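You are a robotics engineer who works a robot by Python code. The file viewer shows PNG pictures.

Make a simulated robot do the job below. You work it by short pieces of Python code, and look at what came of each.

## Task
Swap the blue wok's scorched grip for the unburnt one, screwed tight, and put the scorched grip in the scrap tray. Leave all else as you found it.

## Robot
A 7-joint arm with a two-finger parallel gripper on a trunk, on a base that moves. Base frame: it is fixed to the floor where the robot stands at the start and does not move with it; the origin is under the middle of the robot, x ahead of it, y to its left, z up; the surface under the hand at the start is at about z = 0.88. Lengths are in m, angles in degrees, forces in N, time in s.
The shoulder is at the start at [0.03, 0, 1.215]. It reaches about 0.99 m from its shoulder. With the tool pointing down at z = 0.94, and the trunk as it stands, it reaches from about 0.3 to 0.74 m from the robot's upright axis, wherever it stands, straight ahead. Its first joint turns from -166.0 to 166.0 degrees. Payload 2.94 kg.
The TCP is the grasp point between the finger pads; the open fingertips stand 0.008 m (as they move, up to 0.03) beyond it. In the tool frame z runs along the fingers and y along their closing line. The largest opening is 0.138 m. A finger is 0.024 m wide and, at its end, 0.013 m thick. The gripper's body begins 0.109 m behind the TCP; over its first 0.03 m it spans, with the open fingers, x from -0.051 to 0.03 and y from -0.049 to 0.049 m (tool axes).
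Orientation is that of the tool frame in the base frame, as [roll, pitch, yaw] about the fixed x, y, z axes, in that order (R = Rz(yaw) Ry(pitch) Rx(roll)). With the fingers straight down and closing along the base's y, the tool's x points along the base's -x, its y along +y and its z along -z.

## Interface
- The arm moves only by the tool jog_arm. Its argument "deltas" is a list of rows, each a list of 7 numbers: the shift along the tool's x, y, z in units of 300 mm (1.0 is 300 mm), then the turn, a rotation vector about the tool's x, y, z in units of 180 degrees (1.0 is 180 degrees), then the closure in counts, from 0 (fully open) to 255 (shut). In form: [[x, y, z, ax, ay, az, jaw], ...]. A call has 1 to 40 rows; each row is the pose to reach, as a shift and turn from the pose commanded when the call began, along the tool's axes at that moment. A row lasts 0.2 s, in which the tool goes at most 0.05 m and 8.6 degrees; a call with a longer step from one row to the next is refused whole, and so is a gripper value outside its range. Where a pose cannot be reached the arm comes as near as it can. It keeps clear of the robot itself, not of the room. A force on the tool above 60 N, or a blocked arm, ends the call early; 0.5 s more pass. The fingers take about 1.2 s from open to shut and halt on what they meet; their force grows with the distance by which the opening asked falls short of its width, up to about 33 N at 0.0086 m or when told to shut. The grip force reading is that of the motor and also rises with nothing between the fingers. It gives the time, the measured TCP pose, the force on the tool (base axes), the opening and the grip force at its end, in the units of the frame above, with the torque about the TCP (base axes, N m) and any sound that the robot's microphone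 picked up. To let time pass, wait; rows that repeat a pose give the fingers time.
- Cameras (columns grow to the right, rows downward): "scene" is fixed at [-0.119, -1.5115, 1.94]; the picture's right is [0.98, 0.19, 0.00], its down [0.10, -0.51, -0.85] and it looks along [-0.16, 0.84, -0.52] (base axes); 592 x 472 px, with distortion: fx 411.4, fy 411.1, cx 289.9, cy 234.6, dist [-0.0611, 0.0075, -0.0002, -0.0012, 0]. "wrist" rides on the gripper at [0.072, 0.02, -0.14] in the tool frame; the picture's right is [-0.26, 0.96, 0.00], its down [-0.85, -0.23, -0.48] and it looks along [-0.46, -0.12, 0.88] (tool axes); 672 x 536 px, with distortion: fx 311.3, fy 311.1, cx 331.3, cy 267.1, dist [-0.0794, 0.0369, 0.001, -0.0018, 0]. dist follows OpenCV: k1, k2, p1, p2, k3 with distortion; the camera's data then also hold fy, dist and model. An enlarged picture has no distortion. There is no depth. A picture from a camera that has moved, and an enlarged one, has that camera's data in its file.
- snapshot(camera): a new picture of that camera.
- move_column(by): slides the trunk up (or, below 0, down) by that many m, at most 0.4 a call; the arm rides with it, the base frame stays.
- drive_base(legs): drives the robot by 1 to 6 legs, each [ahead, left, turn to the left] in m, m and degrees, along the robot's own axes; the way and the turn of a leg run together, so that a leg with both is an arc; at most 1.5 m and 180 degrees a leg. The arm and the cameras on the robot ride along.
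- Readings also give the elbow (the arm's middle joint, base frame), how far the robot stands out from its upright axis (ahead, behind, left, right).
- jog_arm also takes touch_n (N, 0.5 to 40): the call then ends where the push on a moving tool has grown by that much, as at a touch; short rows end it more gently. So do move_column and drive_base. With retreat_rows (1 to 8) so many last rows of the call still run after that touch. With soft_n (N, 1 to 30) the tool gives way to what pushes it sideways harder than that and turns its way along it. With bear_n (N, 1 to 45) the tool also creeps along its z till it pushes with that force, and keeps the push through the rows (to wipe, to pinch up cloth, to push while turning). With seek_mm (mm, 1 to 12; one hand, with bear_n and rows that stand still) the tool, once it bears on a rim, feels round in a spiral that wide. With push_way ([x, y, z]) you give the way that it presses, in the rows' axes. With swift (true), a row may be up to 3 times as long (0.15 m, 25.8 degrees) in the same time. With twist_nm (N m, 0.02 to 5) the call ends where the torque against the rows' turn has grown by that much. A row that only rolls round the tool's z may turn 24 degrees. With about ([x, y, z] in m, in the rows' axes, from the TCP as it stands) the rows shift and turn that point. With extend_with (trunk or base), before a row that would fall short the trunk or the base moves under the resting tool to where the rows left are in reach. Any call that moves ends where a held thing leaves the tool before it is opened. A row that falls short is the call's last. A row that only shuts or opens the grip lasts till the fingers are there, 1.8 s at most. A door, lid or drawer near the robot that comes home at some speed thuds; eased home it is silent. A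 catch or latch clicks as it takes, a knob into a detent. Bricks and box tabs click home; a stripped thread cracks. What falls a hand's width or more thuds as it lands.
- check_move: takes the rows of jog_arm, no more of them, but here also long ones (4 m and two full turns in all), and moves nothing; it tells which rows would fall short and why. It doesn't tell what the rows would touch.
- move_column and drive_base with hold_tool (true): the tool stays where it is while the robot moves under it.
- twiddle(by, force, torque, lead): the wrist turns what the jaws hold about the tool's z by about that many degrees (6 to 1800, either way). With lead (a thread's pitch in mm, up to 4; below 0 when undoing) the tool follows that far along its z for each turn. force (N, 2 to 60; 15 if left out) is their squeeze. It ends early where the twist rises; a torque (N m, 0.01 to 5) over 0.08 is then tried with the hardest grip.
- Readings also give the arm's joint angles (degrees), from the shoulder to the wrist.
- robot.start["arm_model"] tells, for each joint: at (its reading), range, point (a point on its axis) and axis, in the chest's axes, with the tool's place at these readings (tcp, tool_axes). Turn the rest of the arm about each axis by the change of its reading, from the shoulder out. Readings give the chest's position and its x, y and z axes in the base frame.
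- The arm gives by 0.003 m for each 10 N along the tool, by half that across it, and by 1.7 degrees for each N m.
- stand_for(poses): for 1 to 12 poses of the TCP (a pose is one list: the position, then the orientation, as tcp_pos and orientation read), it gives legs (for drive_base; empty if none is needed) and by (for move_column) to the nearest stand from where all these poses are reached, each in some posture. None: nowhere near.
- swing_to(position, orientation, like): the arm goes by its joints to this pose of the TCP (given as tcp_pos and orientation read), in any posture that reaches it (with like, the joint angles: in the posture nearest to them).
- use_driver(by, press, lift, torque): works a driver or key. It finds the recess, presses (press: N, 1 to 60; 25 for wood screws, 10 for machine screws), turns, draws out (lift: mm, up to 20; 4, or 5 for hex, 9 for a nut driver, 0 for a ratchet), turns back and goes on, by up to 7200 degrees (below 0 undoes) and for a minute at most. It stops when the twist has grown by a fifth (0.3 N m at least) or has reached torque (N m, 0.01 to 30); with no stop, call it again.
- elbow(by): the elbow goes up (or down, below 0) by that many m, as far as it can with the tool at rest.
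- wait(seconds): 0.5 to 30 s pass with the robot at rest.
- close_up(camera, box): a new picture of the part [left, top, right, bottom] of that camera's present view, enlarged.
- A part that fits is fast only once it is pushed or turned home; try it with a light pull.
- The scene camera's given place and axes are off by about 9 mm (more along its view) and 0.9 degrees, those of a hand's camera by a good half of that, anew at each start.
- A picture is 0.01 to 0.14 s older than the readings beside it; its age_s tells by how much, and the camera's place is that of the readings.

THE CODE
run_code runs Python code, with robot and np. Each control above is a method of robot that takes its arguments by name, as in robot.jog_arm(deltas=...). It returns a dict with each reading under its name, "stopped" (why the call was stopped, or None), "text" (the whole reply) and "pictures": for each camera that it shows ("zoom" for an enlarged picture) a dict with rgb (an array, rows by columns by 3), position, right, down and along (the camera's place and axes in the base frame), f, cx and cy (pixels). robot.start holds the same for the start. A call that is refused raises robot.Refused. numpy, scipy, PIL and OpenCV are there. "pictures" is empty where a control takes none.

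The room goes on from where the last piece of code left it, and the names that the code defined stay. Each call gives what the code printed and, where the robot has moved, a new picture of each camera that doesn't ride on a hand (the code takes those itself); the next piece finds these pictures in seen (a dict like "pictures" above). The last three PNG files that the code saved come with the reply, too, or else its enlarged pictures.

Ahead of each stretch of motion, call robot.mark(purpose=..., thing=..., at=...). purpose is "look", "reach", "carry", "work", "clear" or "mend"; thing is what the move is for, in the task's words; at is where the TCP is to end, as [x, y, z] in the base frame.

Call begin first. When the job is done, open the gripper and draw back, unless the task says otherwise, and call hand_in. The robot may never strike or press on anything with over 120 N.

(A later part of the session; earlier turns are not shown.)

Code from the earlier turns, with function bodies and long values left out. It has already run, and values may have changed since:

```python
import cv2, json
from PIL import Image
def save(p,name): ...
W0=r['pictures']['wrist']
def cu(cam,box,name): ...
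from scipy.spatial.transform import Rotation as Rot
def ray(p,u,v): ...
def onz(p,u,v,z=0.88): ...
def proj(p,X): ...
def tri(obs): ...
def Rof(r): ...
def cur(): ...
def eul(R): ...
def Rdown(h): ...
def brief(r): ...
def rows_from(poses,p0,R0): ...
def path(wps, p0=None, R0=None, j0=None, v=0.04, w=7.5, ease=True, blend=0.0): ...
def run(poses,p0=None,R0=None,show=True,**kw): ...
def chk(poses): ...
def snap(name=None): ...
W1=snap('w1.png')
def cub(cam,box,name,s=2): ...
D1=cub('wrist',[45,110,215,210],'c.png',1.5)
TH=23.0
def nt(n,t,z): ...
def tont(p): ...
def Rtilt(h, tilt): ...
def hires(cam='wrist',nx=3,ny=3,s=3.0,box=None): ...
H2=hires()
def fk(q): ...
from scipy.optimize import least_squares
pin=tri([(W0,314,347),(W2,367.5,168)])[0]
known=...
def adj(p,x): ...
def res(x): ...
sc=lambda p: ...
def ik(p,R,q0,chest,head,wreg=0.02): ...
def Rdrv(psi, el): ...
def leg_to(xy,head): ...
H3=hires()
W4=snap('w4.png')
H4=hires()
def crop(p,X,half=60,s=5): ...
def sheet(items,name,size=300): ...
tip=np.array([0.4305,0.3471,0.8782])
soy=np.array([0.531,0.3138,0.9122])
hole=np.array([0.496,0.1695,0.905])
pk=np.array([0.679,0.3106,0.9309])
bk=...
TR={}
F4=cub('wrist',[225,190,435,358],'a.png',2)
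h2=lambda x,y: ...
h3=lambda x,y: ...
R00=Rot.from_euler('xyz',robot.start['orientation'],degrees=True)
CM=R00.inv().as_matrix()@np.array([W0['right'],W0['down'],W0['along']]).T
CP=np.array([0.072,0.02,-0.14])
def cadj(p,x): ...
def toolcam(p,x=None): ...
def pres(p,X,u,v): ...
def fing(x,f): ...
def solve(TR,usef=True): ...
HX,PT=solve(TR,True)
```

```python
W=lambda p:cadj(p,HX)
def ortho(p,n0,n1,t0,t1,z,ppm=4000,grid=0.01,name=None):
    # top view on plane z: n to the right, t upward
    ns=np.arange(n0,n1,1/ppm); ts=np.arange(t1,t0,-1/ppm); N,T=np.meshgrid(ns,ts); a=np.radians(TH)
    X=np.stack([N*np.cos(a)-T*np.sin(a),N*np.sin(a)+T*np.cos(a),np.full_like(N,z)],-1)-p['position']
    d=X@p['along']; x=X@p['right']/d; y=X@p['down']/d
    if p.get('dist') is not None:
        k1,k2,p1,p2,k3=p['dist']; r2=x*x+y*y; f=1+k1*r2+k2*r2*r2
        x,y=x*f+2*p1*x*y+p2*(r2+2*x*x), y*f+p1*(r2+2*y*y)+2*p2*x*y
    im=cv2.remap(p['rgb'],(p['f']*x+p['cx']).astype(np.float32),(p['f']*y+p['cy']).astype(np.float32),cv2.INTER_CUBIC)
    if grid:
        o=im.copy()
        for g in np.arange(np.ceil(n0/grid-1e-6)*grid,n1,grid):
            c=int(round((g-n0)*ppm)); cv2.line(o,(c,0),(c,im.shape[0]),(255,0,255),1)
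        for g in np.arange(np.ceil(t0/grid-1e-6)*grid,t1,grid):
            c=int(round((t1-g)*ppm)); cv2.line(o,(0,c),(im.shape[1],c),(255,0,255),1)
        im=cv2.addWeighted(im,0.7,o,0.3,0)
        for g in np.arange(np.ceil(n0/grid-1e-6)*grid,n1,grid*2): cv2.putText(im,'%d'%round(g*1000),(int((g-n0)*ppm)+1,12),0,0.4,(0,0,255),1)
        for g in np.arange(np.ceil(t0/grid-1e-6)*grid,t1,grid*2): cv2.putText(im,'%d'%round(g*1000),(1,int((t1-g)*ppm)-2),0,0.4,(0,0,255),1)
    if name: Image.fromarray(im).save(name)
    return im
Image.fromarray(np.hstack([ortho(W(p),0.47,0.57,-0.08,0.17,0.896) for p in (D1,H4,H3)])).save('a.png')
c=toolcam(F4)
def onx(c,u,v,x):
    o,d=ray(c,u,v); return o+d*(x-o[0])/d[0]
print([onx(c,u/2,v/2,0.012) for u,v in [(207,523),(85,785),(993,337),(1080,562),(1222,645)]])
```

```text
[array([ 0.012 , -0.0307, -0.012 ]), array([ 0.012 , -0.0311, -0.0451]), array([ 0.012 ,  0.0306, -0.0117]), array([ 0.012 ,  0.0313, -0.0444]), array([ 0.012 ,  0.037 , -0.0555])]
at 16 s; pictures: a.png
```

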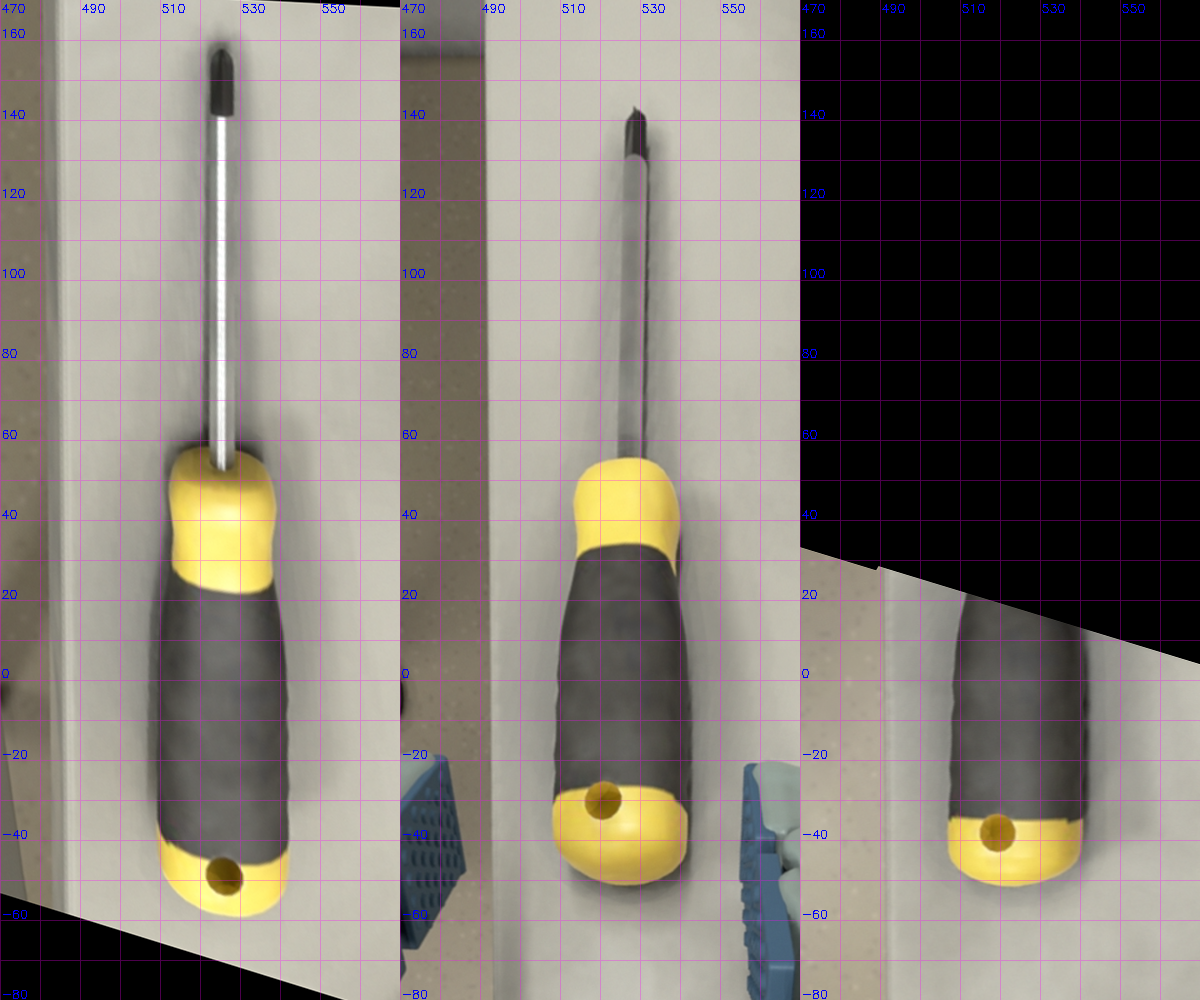

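```python
Rg=Rdrv(89.3,50); pg=nt(0.5252,-0.026,0.9145)
ps=path([(pg-0.025*Rg.apply([0,0,1]),Rg,160),(pg,Rg,160)],v=0.02)
robot.mark(purpose='reach',thing='screwdriver',at=pg.tolist())
ps+= [(pg,Rg,255)]
r=run(ps); GRASP0=cur()
W5=snap('w5.png'); H5=hires()
```

```text
t: 18.2
tcp_pos: [0.4936, 0.1803, 0.9144]
orientation: [179.8, -40.2, 112.1]
contact_force: [0.2, -0.2, 1.1]
moment: [-0.08, 0.01, -0.02]
grip_width: 0.0336
grasp_force: 32.9
joint angles: [34.4, 70.8, -26.3, 61.7, 48.6, 90.6, 21.9]
elbow: [0.3177, 0.1969, 1.3066]
joints allow a turn about the tool's z of: [150.0, -240.0]
trunk travel left (down, up): [-0.435, 0.019]
robot x, y, heading: [-0.0501, 0.2698, 22.8]
stands out: [0.51, 0.283, 0.289, 0.528]
chest position: [-0.0492, 0.272, 1.2156]
chest axes: [[0.9213, 0.3888, -0.0001], [-0.3888, 0.9213, 0.0], [0.0001, 0.0, 1.0]]
at 18 s; pictures: scene, w5.png
```

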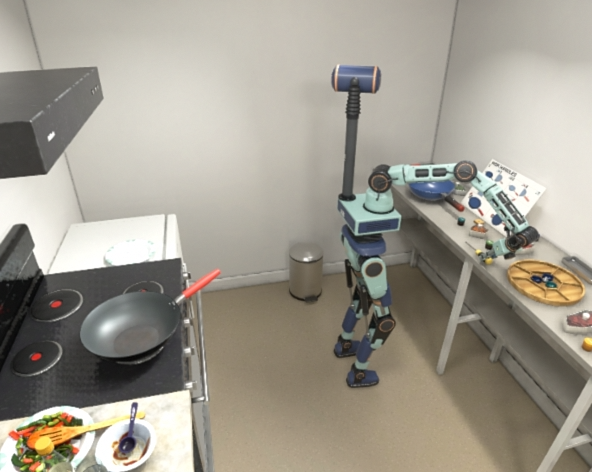

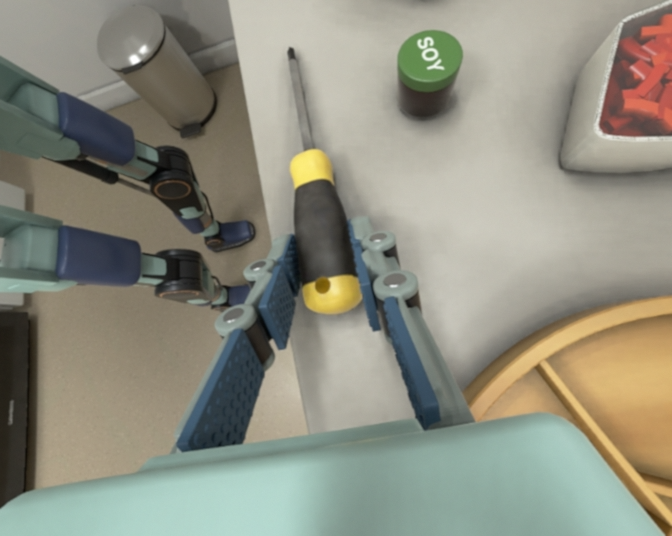

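```python
print('pepper bowl corner',tont(onz(W(W5),560,165,0.88)), 'susan',tont(onz(W(W5),560,320,0.9)))
PSI=30
Rs=Rdrv(PSI,50); pset=nt(0.505,-0.062,0.9145)
p0,R0=cur()
ps=path([(p0+[0,0,0.04],Rdrv(84,50),255),(pset+[0,0,0.045],Rdrv(38,50),255),(pset+[0,0,0.008],Rs,255)],v=0.03,w=7,blend=0.8)
lv=path([(nt(0.505,-0.062,0.898),Rdrv(PSI,4),160)],p0=pset,R0=Rs)
chk(ps+lv)
```

```text
pepper bowl corner [0.6779 0.009  0.88  ] susan [ 0.6351 -0.0791  0.9   ]
every row is in reach
at 18 s; pictures: scene
```

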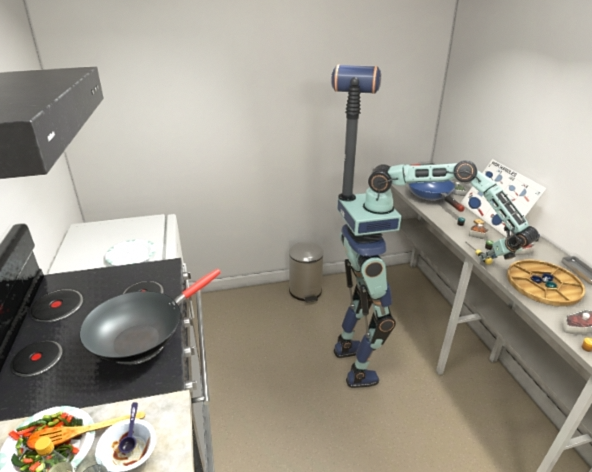

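```python
PSI=34
Rs=Rdrv(PSI,50); pset=nt(0.505,-0.062,0.9145)
ps=path([(p0+[0,0,0.04],Rdrv(84,50),255),(pset+[0,0,0.045],Rdrv(40,50),255),(pset+[0,0,0.006],Rs,255)],v=0.03,w=7,blend=0.8)
robot.mark(purpose='carry',thing='screwdriver',at=pset.tolist())
r=run(ps,show=False); brief(r)
p1,R1=cur()
r=run(path([(pset-[0,0,0.002],Rs,255)],v=0.003,ease=False),touch_n=2.5,show=False); brief(r); print(tont(cur()[0]))
W6=snap('w6.png')
```

```text
stopped None
  t 20.8
  tcp_pos [0.4887, 0.1417, 0.9208]
  orientation [-180.0, -39.7, 57.1]
  contact_force [-0.4, -0.5, -0.9]
  moment [-0.03, 0.01, 0.06]
  grip_width 0.0336
  grasp_force 32.7
  joint angles [36.5, 55.0, -28.1, 99.1, 76.9, 65.4, 33.6]
  elbow [0.279, 0.194, 1.3977]
  trunk travel left (down, up) [-0.435, 0.019]
  robot x, y, heading [-0.0501, 0.2698, 22.8]
  stopped stopped in row 3: the force on the tool changed by as much as was asked; the commanded pose now lies on the row's line, as far along as the tool got
  t 22.2
  tcp_pos [0.4887, 0.1395, 0.9147]
  orientation [179.8, -40.1, 57.4]
  contact_force [0.9, 0.0, 1.7]
  moment [0.07, -0.01, 0.0]
  grip_width 0.0336
  grasp_force 32.9
  joint angles [37.2, 56.0, -27.6, 98.6, 77.5, 65.4, 32.5]
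  elbow [0.2765, 0.1889, 1.3925]
  trunk travel left (down, up) [-0.435, 0.019]
  robot x, y, heading [-0.0501, 0.2698, 22.8]
[ 0.5044 -0.0625  0.9147]
at 22 s; pictures: scene, w6.png
```

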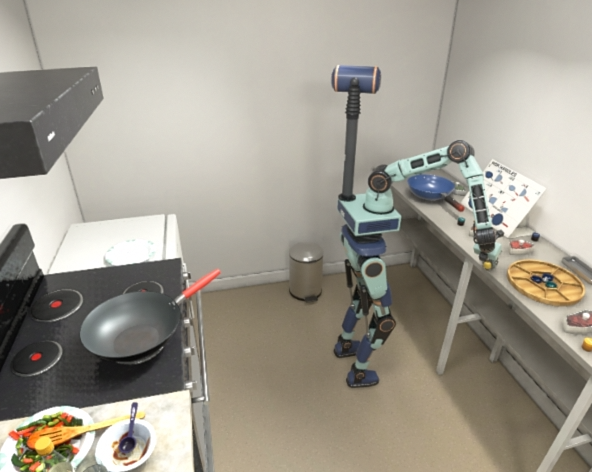

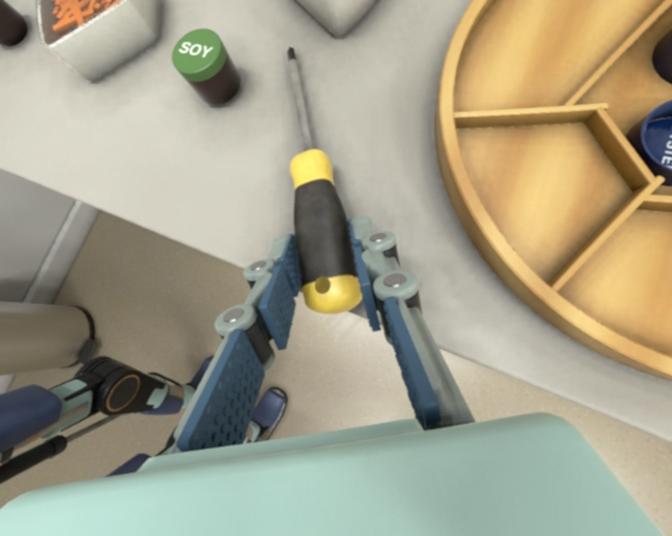

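```python
H6=hires()
p0,R0=cur()
plv=nt(0.505,-0.062,0.899); Rlv=Rdrv(PSI,4)
ps=[(p0,R0,172)]+path([((p0+plv)/2+[0,0,0.003],Rdrv(PSI,27),172),(plv,Rlv,172)],j0=172,w=7)
robot.mark(purpose='reach',thing='screwdriver',at=plv.tolist())
r=run(ps,show=False); brief(r); print(tont(cur()[0]))
W7=snap('w7.png'); H7=hires()
a=cub('scene',[440,215,520,280],'a.png',1.5)
```

```text
stopped None
  t 24.5
  tcp_pos [0.4894, 0.1395, 0.8983]
  orientation [179.4, -85.8, 57.4]
  contact_force [0.9, 1.3, -0.5]
  moment [0.05, 0.01, 0.02]
  grip_width 0.0444
  grasp_force 0.1
  joint angles [62.2, 82.0, -9.0, 77.6, 84.8, 96.8, 19.3]
  elbow [0.2541, 0.052, 1.2297]
  trunk travel left (down, up) [-0.435, 0.019]
  robot x, y, heading [-0.0501, 0.2698, 22.8]
[ 0.505  -0.0628  0.8983]
at 25 s; pictures: scene, w7.png, a.png
```

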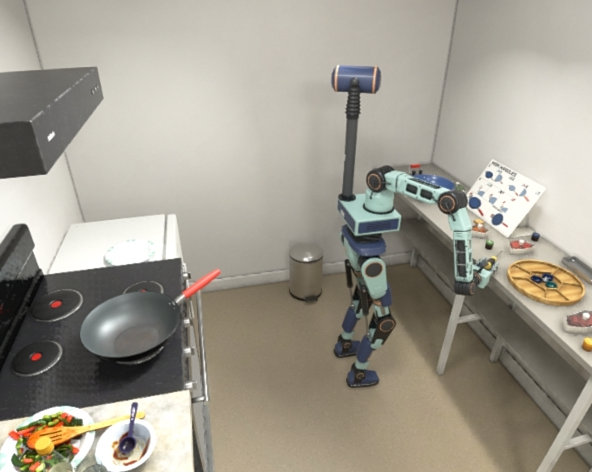

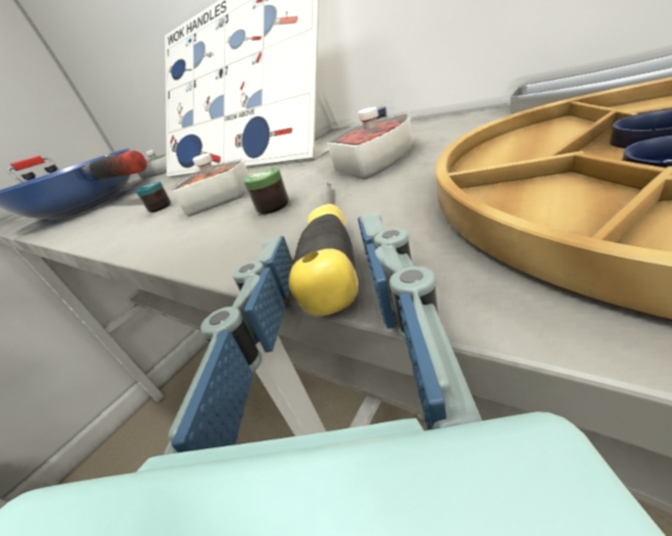

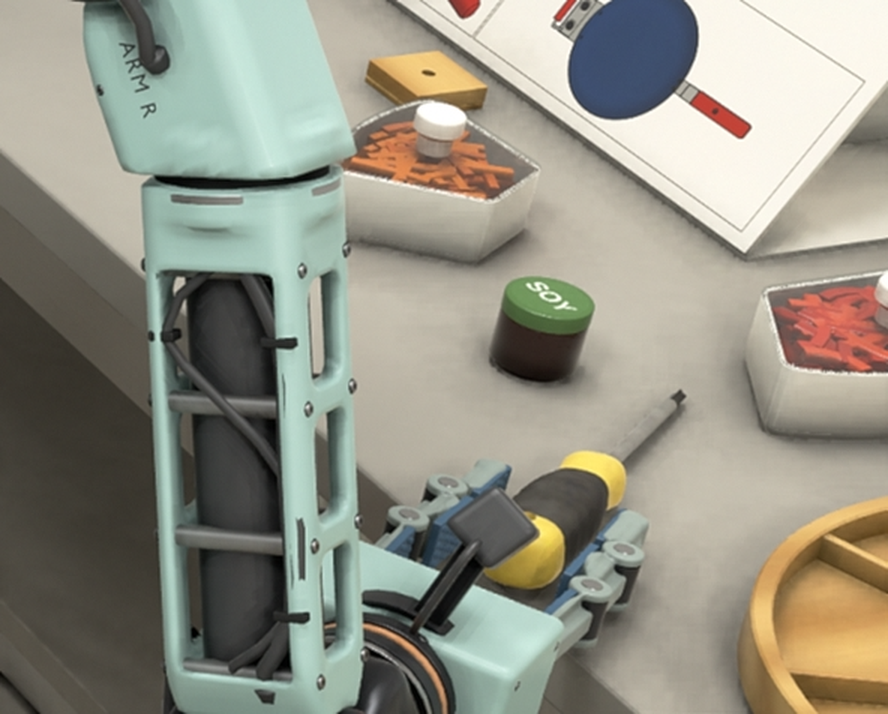

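```python
def overlay(p,pts_list,name,s=2,cols=None):
    im=cv2.resize(p['rgb'],None,fx=s,fy=s,interpolation=cv2.INTER_CUBIC).copy()
    for i,pts in enumerate(pts_list):
        uv=np.array([(proj(p,X)+0.5)*s-0.5 for X in pts]); col=(255,0,255) if cols is None else cols[i]
        if len(uv)==1: cv2.drawMarker(im,tuple(np.round(uv[0]).astype(int)),col,cv2.MARKER_CROSS,12,1)
        else: cv2.polylines(im,[np.round(uv*16).astype(np.int32)],False,col,1,cv2.LINE_AA,4)
    if name: Image.fromarray(im).save(name)
    return im
def circ(c,r,R=None):
    a=np.linspace(0,2*np.pi,41); P=np.stack([r*np.cos(a),r*np.sin(a),0*a],1)
    return np.array(c)+(P if R is None else R.apply(P))
F7=cu('wrist',[245,170,415,325],'b.png')
overlay(toolcam(F7),[[[0,0,z] for z in np.linspace(-0.024,0.18,10)],circ([0,0,-0.014],0.0165),circ([0,0,0.028],0.0165),circ([0,0,0.07],0.013),circ([0,0,0.166],0.003),[[0,0,0.18]]],'a.png')
tp=cur()[0]+cur()[1].apply([0,0,0.18]); hl=cur()[0]+cur()[1].apply([0.016,0,-0.01])
bk=sheet([(W(H6),tp,.012),(W(H7),tp,.012),(W(H6),hl,.02),(W(H7),hl,.02)],'b.png')
```

```text
at 25 s; pictures: a.png, b.png
```

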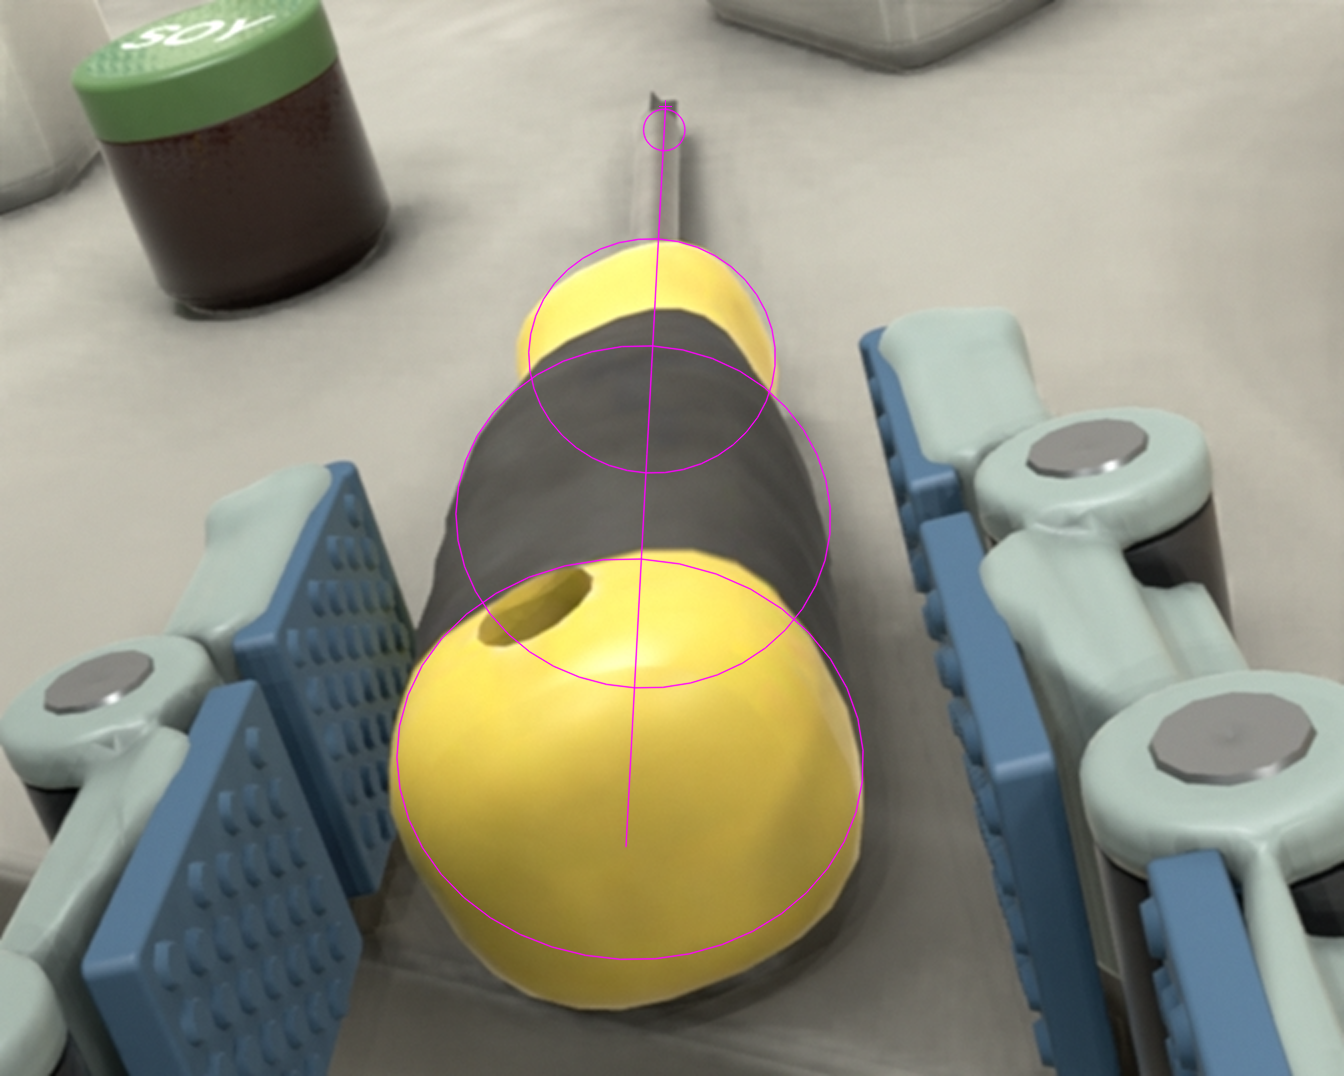

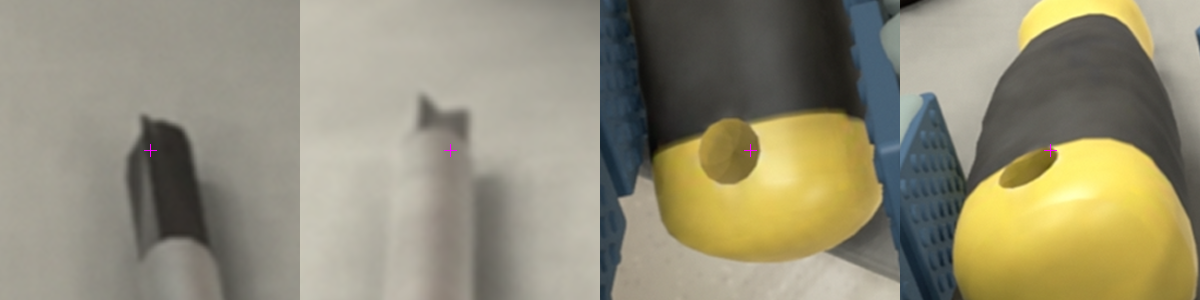

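```python
p0,R0=cur()
tl=lambda X:R0.inv().apply(X-p0)
for nm,o in [('fin',[bk(143,115),bk(423,94)]),('fin2',[bk(188,133),bk(468,112)]),('band top',[bk(170,237),bk(435,125)]),('hole',[bk(729,151),bk(1029,170)])]:
    X,e=tri(o); print(nm,tl(X),tont(X),np.round(e,4))
```

```text
fin [0.0056 0.     0.1762] [0.6514 0.0351 0.891 ] [0.0007 0.0007]
fin2 [0.0034 0.0031 0.1759] [0.6527 0.0324 0.8889] [0.0006 0.0006]
band top [0.0061 0.0009 0.1627] [0.6407 0.0269 0.8925] [0.0002 0.0002]
hole [ 0.0133 -0.0035 -0.0089] [ 0.4965 -0.0643  0.9122] [0.0002 0.0002]
at 25 s; pictures: none, as the robot has not moved
```

```python
print('board',[tont(onz(W(W1),u,v,0.88)) for u,v in [(204,302),(400,320)]])
PLV=nt(0.505,-0.0625,0.8976); RLV=Rdrv(PSI+0.2,3.0)
robot.mark(purpose='reach',thing='screwdriver',at=PLV.tolist())
r=run([(PLV,RLV,180),(PLV,RLV,255)],show=False); brief(r)
F8=cu('wrist',[245,170,415,325],'b.png')
overlay(toolcam(F8),[[[0,0,z] for z in np.linspace(-0.024,0.18,10)],circ([0,0,-0.014],0.0165),circ([0,0,0.028],0.0165),circ([0,0,0.07],0.013),circ([0,0,0.163],0.003),[[0,0,0.178]]],'a.png')
PARK=cur()
def Rv(psi,el,roll): return Rdrv(psi,el)*Rot.from_euler('z',-roll,degrees=True)
tgt=nt(0.64,0.425,1.19)
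ps=path([(PLV+[0,0,0.035],Rv(34,4,0),255),(nt(0.535,0.0,1.04),Rv(34,25,3),255),(nt(0.62,0.25,1.17),Rv(34,68,15),255),(tgt,Rv(34,90,25),255)],v=0.045,w=7.5,blend=0.9)
chk(ps)
```

```text
board [array([0.7718, 0.1328, 0.88  ]), array([0.7653, 0.4966, 0.88  ])]
  stopped None
  t 25.5
  tcp_pos [0.4898, 0.1401, 0.8971]
  orientation [-177.8, -86.8, 54.9]
  contact_force [0.0, 0.6, 0.2]
  moment [-0.01, 0.01, 0.0]
  grip_width 0.0333
  grasp_force 32.2
  joint angles [62.5, 83.1, -8.5, 76.2, 84.6, 97.7, 19.7]
  elbow [0.2521, 0.049, 1.2227]
  trunk travel left (down, up) [-0.435, 0.019]
  robot x, y, heading [-0.0501, 0.2698, 22.8]
every row is in reach
at 26 s; pictures: scene, b.png, a.png
```

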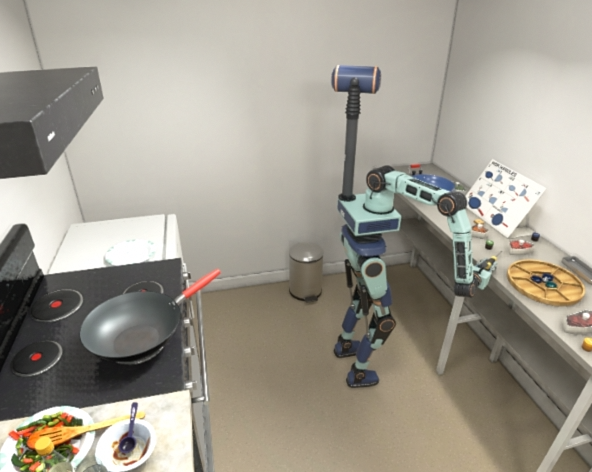

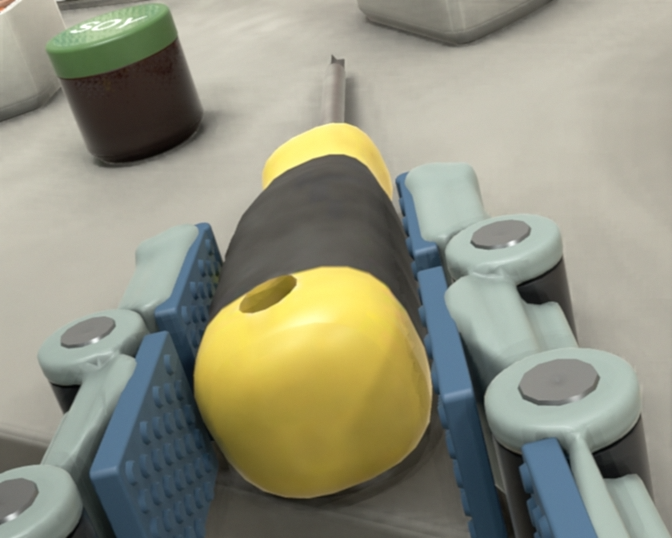

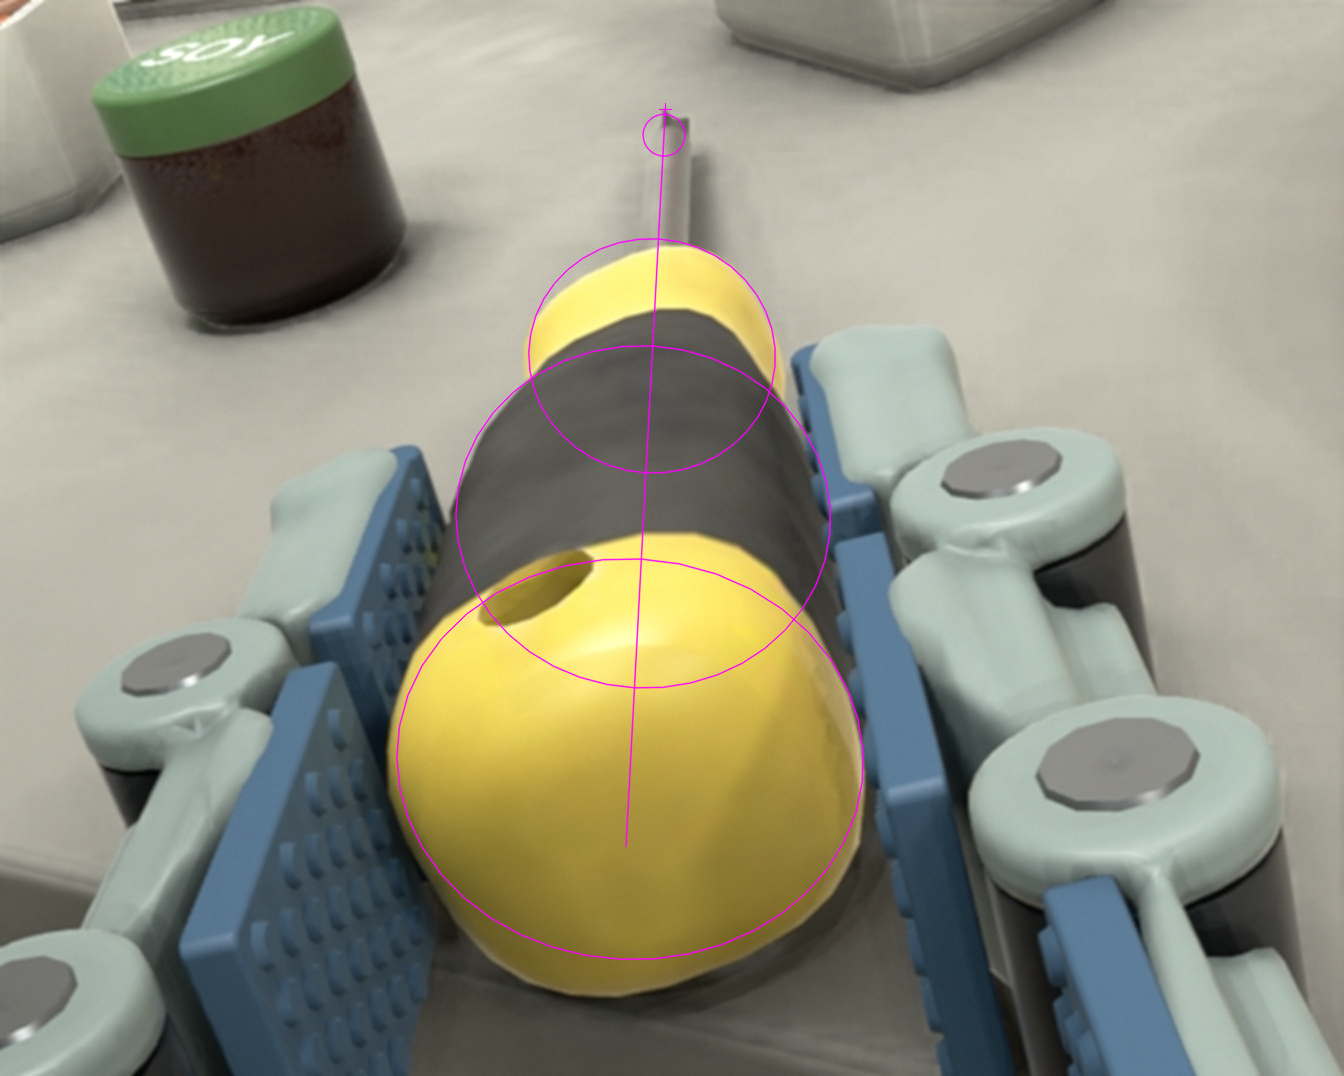

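```python
robot.mark(purpose='carry',thing='screwdriver',at=tgt.tolist())
r=run(ps,show=False); brief(r)
W9=snap('w9.png'); H9=hires()
u,v=proj(W(W9),nt(0.64,0.458,0.96))
Z9=cub('wrist',[int(u-56),int(v-40),int(u+56),int(v+50)],'a.png',1.5)
```

```text
stopped None
  t 29.1
  tcp_pos [0.4212, 0.6415, 1.192]
  orientation [179.7, -0.3, 81.9]
  contact_force [-0.5, -0.7, -1.3]
  moment [0.0, -0.02, 0.02]
  grip_width 0.0333
  grasp_force 32.1
  joint angles [-27.0, 32.4, -18.0, 70.5, 9.8, 78.2, 130.8]
  elbow [0.1299, 0.4487, 1.4978]
  trunk travel left (down, up) [-0.435, 0.019]
  robot x, y, heading [-0.0501, 0.2698, 22.8]
at 29 s; pictures: scene, w9.png, a.png
```

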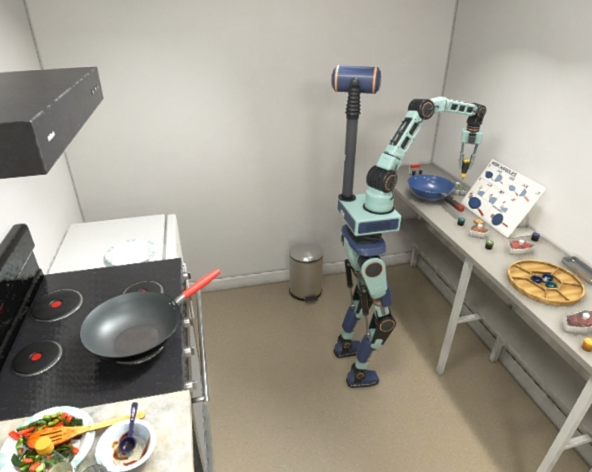

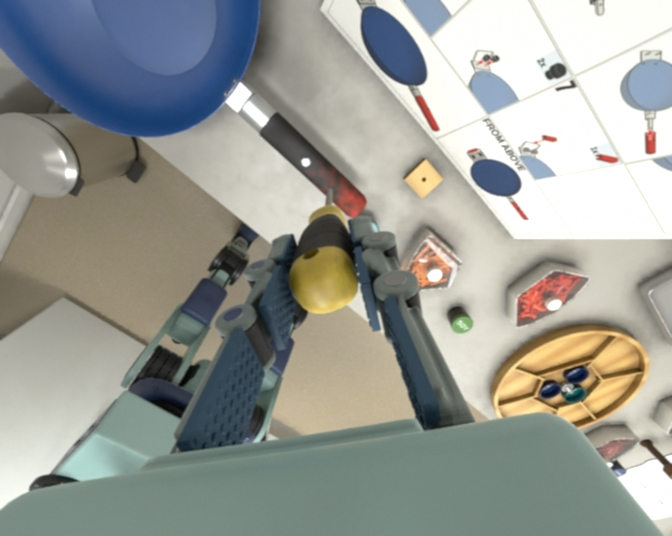

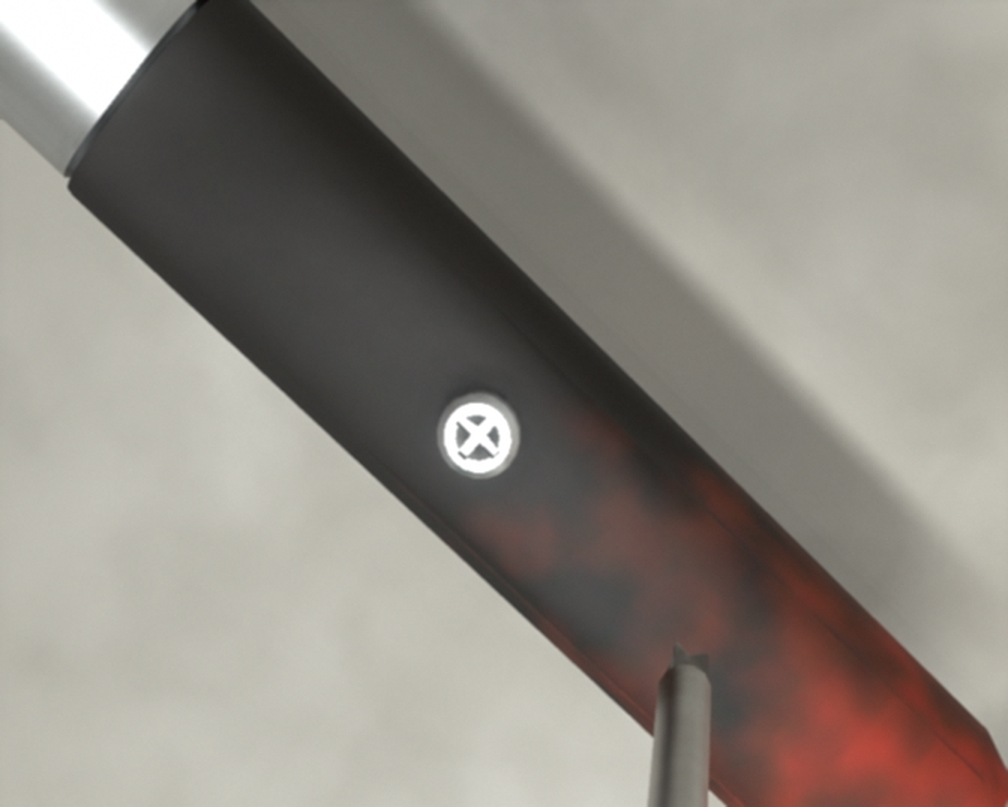

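```python
scr=onz(W(Z9),479/1.5,436/1.5,0.962); print(tont(scr))
blk=nt(0.7226,0.3152,0.892); hoi=nt(0.6134,0.3229,0.915); ck=nt(0.6434,0.2066,0.937)
ZS=cu('scene',[425,180,485,228],'c.png')
bk=sheet([(W(H9),scr,.012),(W(H7),scr,.03),(sc(ZS),scr,.02),(W(H9),PT['soy'],.025),(W(H9),blk,.03),(W(W1),blk,.03),(sc(ZS),blk,.03),(W(H5),PT['soy'],.025),(W(H9),ck,.02),(W(W1),ck,.02),(W(H7),ck,.02),(W(H6),PT['soy'],.025),(W(H9),PT['pk'],.02),(W(H7),PT['pk'],.02),(W(H7),PT['soy'],.025),(W(H9),PT['pintop'],.02)],'a.png')
ortho(W(H9),0.56,0.78,0.28,0.60,0.949,ppm=3000,name='b.png');
```

```text
[0.6309 0.4559 0.962 ]
at 29 s; pictures: c.png, a.png, b.png
```

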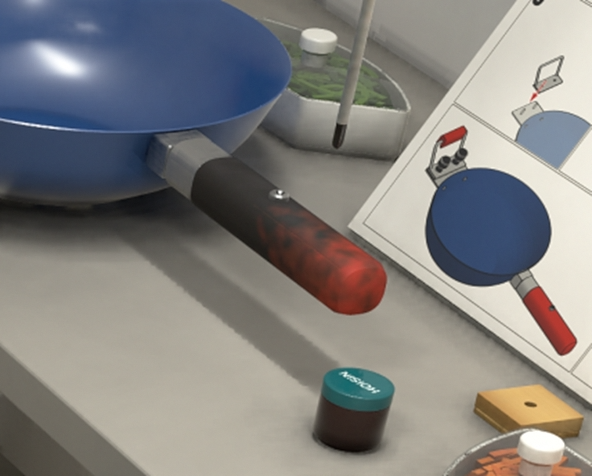

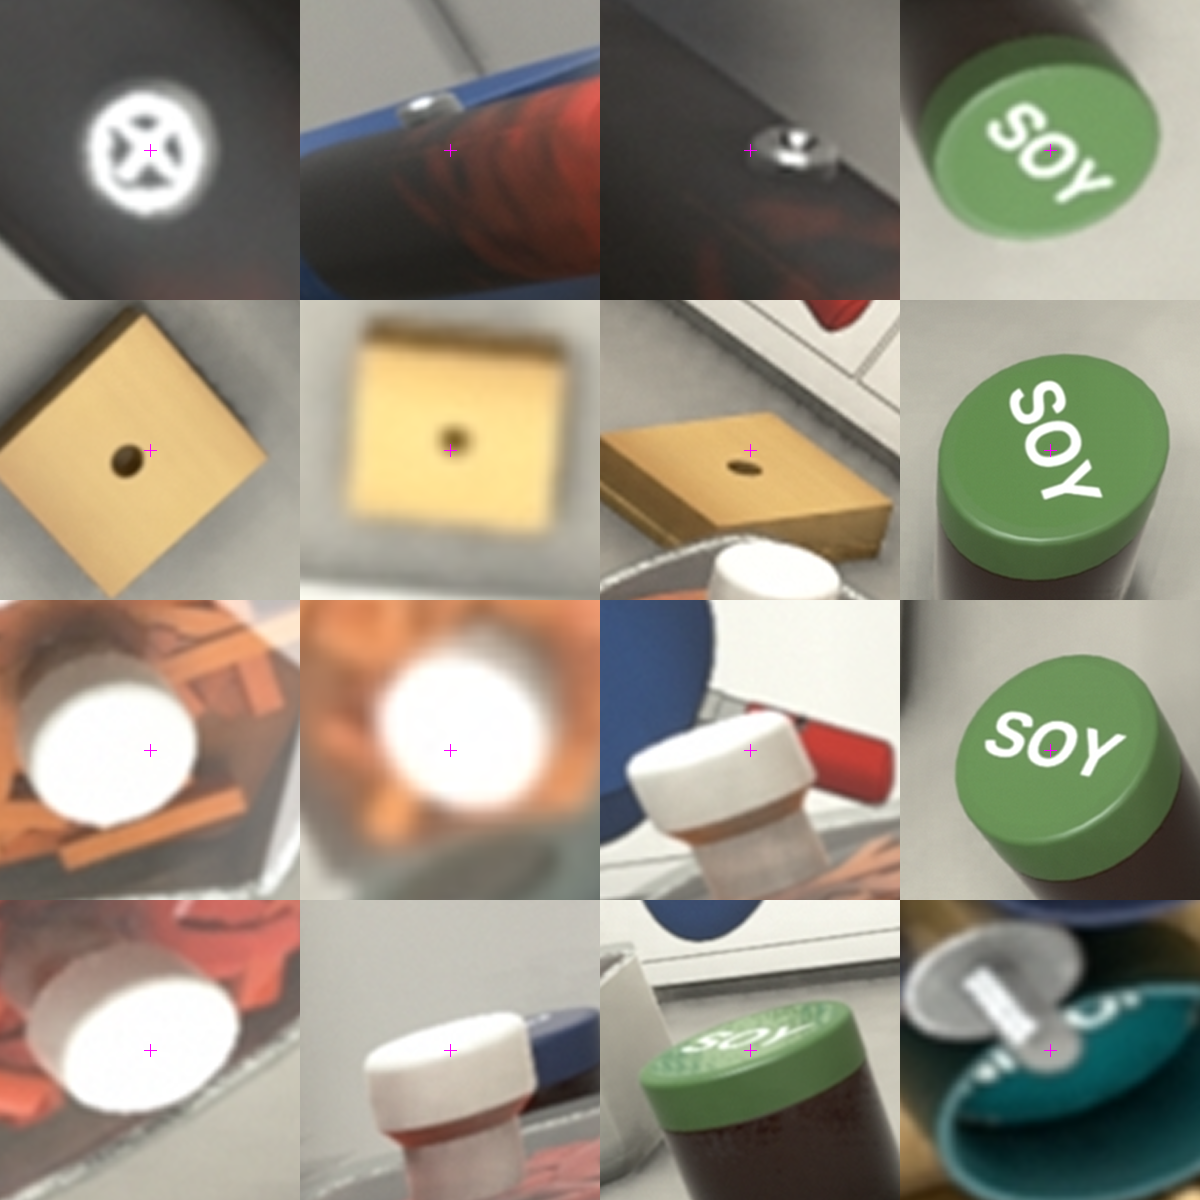

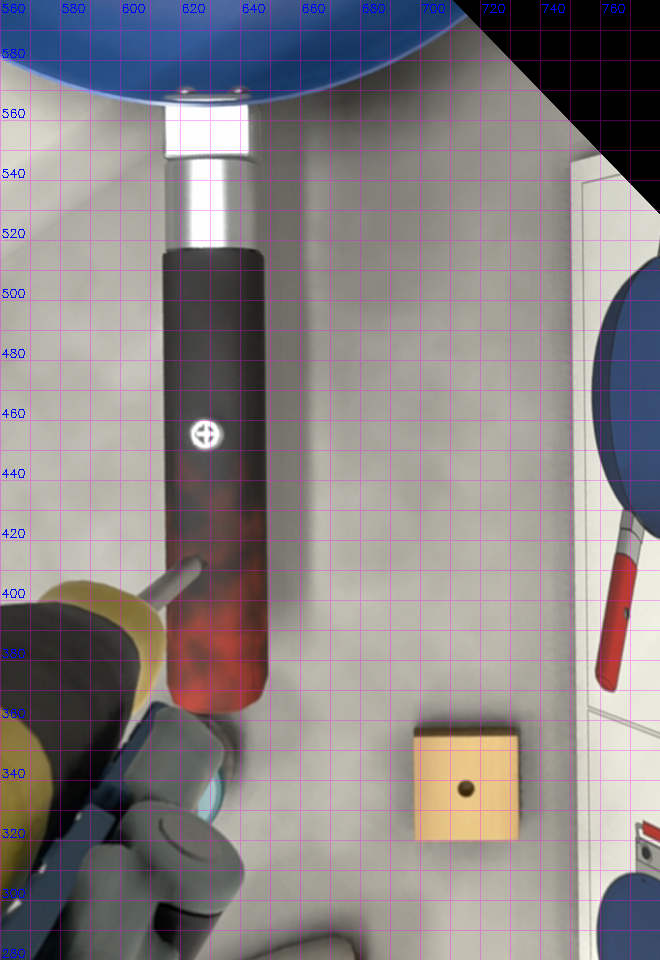

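```python
def rb(x,y,raw):
    p,u,v=bk(x,y); return (raw,u,v)
TR['soy']+=[rb(1048,152,H9),rb(1053,447,H5),rb(1053,747,H6),rb(748,1041,H7)]
TR['pk']+=[rb(151,1046,H9),rb(444,1041,H7)]
TR['pintop']+=[rb(1052,1046,H9)]
TR['ck']=[rb(114,754,H9),rb(461,733,W1),rb(708,744,H7)]
TR['blk']=[rb(127,461,H9),rb(454,440,W1)]
TR['scr']=[(Z9,477/1.5,437/1.5),rb(428,97,H7)]
HX,PT=solve(TR,True)
for k in ['scr','blk','ck','soy','tip']: print(k,tont(PT[k]))
def W(p):
    q=cadj(p,HX); q['raw']=p; return q
c=toolcam(Z9)
def onzt(c,u,v,z):
    o,d=ray(c,u,v); return o+d*(z-o[2])/d[2]
print('tip',onzt(c,684/1.5,668/1.5,0.178),'band top',onzt(c,684/1.5,665/1.5,0.163))
# scene: tip against screw
known2=[(PT['scr'],ZS,279,193),(PT['blk'],ZS,530,404),(PT['ck'],ZS,541,441)]
def res2(x): return np.r_[np.concatenate([proj(adj(p,x),X)-[u,v] for X,p,u,v in known2])/1.5,np.concatenate([proj(adj(p,x),PT[k])-[u,v] for k,(X,p,u,v) in zip(['tip','soy','ck','pk','pindisc'],known)])/1.5,x[:3]/0.015,x[3:]/0.009]
SX=least_squares(res2,np.zeros(6)).x; print(SX,res2(SX))
p0,R0=cur()
X,e=tri([(sc(ZS),338,148),(W(Z9),684/1.5,668/1.5)]); print(R0.inv().apply(X-p0),e)
```

```text
mount rot deg [ 0.0011 -0.164  -0.5171] pos [ 0.002   0.0043 -0.0044] sd [0.1035 0.0674 0.0763] [0.0007 0.0005 0.0007] cost 25.81170540646436 185
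fing [ 0.0298  0.0269 -0.0054  0.0133  0.0425 -0.0093]
views [[-0.0003 -0.0001  0.0006 -0.0002 -0.      0.0001]
 [ 0.      0.0003  0.0001 -0.0001  0.0003 -0.0001]
 [-0.0002 -0.0002 -0.0014  0.0003 -0.0003 -0.0001]
 [ 0.0003 -0.0001  0.0004 -0.0001  0.0002  0.0002]
 [-0.0005  0.0003  0.0002 -0.0003  0.0002 -0.0002]
 [-0.     -0.0003 -0.0002  0.     -0.0003  0.0001]
 [ 0.0002 -0.0004 -0.0002  0.0002 -0.0002 -0.0001]
 [ 0.0005  0.0015  0.0004  0.0003  0.0003 -0.0002]
 [-0.0003 -0.0004 -0.0003 -0.0004 -0.0001  0.0003]]
scr [0.6326 0.4561 0.9711]
blk [0.7184 0.3172 0.8949]
ck [0.6401 0.2097 0.9386]
soy [0.6116 0.0806 0.917 ]
tip [0.5277 0.1547 0.8859]
tip [-0.0036 -0.0004  0.178 ] band top [0.0003 0.0009 0.163 ]
[ 0.0208  0.0123 -0.0079  0.0013 -0.0042  0.0008] [ 0.0139  0.464  -0.4749 -0.0185  0.2146 -0.1226  0.1718 -0.0904  0.993
 -1.2227 -0.3255 -0.4328  0.2689 -1.2008 -0.5882  2.3128  1.3887  0.8182
 -0.5282  0.1399 -0.4696  0.0844]
[-0.0039  0.0007  0.1775] [np.float64(0.0011589531728052095), np.float64(0.0011589531728052609)]
at 29 s; pictures: none, as the robot has not moved
```

```python
Image.fromarray(np.hstack([ortho(W(W1),0.46,0.80,0.50,0.92,0.886,ppm=1800,grid=0.02),ortho(W(H9),0.46,0.80,0.50,0.92,0.886,ppm=1800,grid=0.02)])).save('a.png')
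def side(p,n,t0,t1,z0,z1,ppm=3000,grid=0.01):
    ts=np.arange(t1,t0,-1/ppm); zs=np.arange(z1,z0,-1/ppm); T,Z=np.meshgrid(ts,zs); a=np.radians(TH)
    X=np.stack([n*np.cos(a)-T*np.sin(a),n*np.sin(a)+T*np.cos(a),Z],-1)-p['position']
    d=X@p['along']; x=X@p['right']/d; y=X@p['down']/d
    im=cv2.remap(p['rgb'],(p['f']*x+p['cx']).astype(np.float32),(p['f']*y+p['cy']).astype(np.float32),cv2.INTER_CUBIC)
    o=im.copy()
    for g in np.arange(np.ceil(z0/grid)*grid,z1,grid):
        c=int(round((z1-g)*ppm)); cv2.line(o,(0,c),(im.shape[1],c),(255,0,255),1); cv2.putText(o,'%d'%round(g*1000),(1,c-2),0,0.4,(0,0,255),1)
    for g in np.arange(np.ceil(t0/grid)*grid,t1,grid*2):
        c=int(round((t1-g)*ppm)); cv2.line(o,(c,0),(c,im.shape[0]),(255,0,255),1); cv2.putText(o,'%d'%round(g*1000),(c+1,12),0,0.4,(0,0,255),1)
    return cv2.addWeighted(im,0.55,o,0.45,0)
Image.fromarray(side(W(H7),0.632,0.30,0.75,0.86,1.01)).save('b.png')
Image.fromarray(cv2.resize(H7['rgb'][400:800,0:650],None,fx=2,fy=2,interpolation=cv2.INTER_CUBIC)).save('c.png')
```

```text
at 29 s; pictures: a.png, b.png, c.png
```

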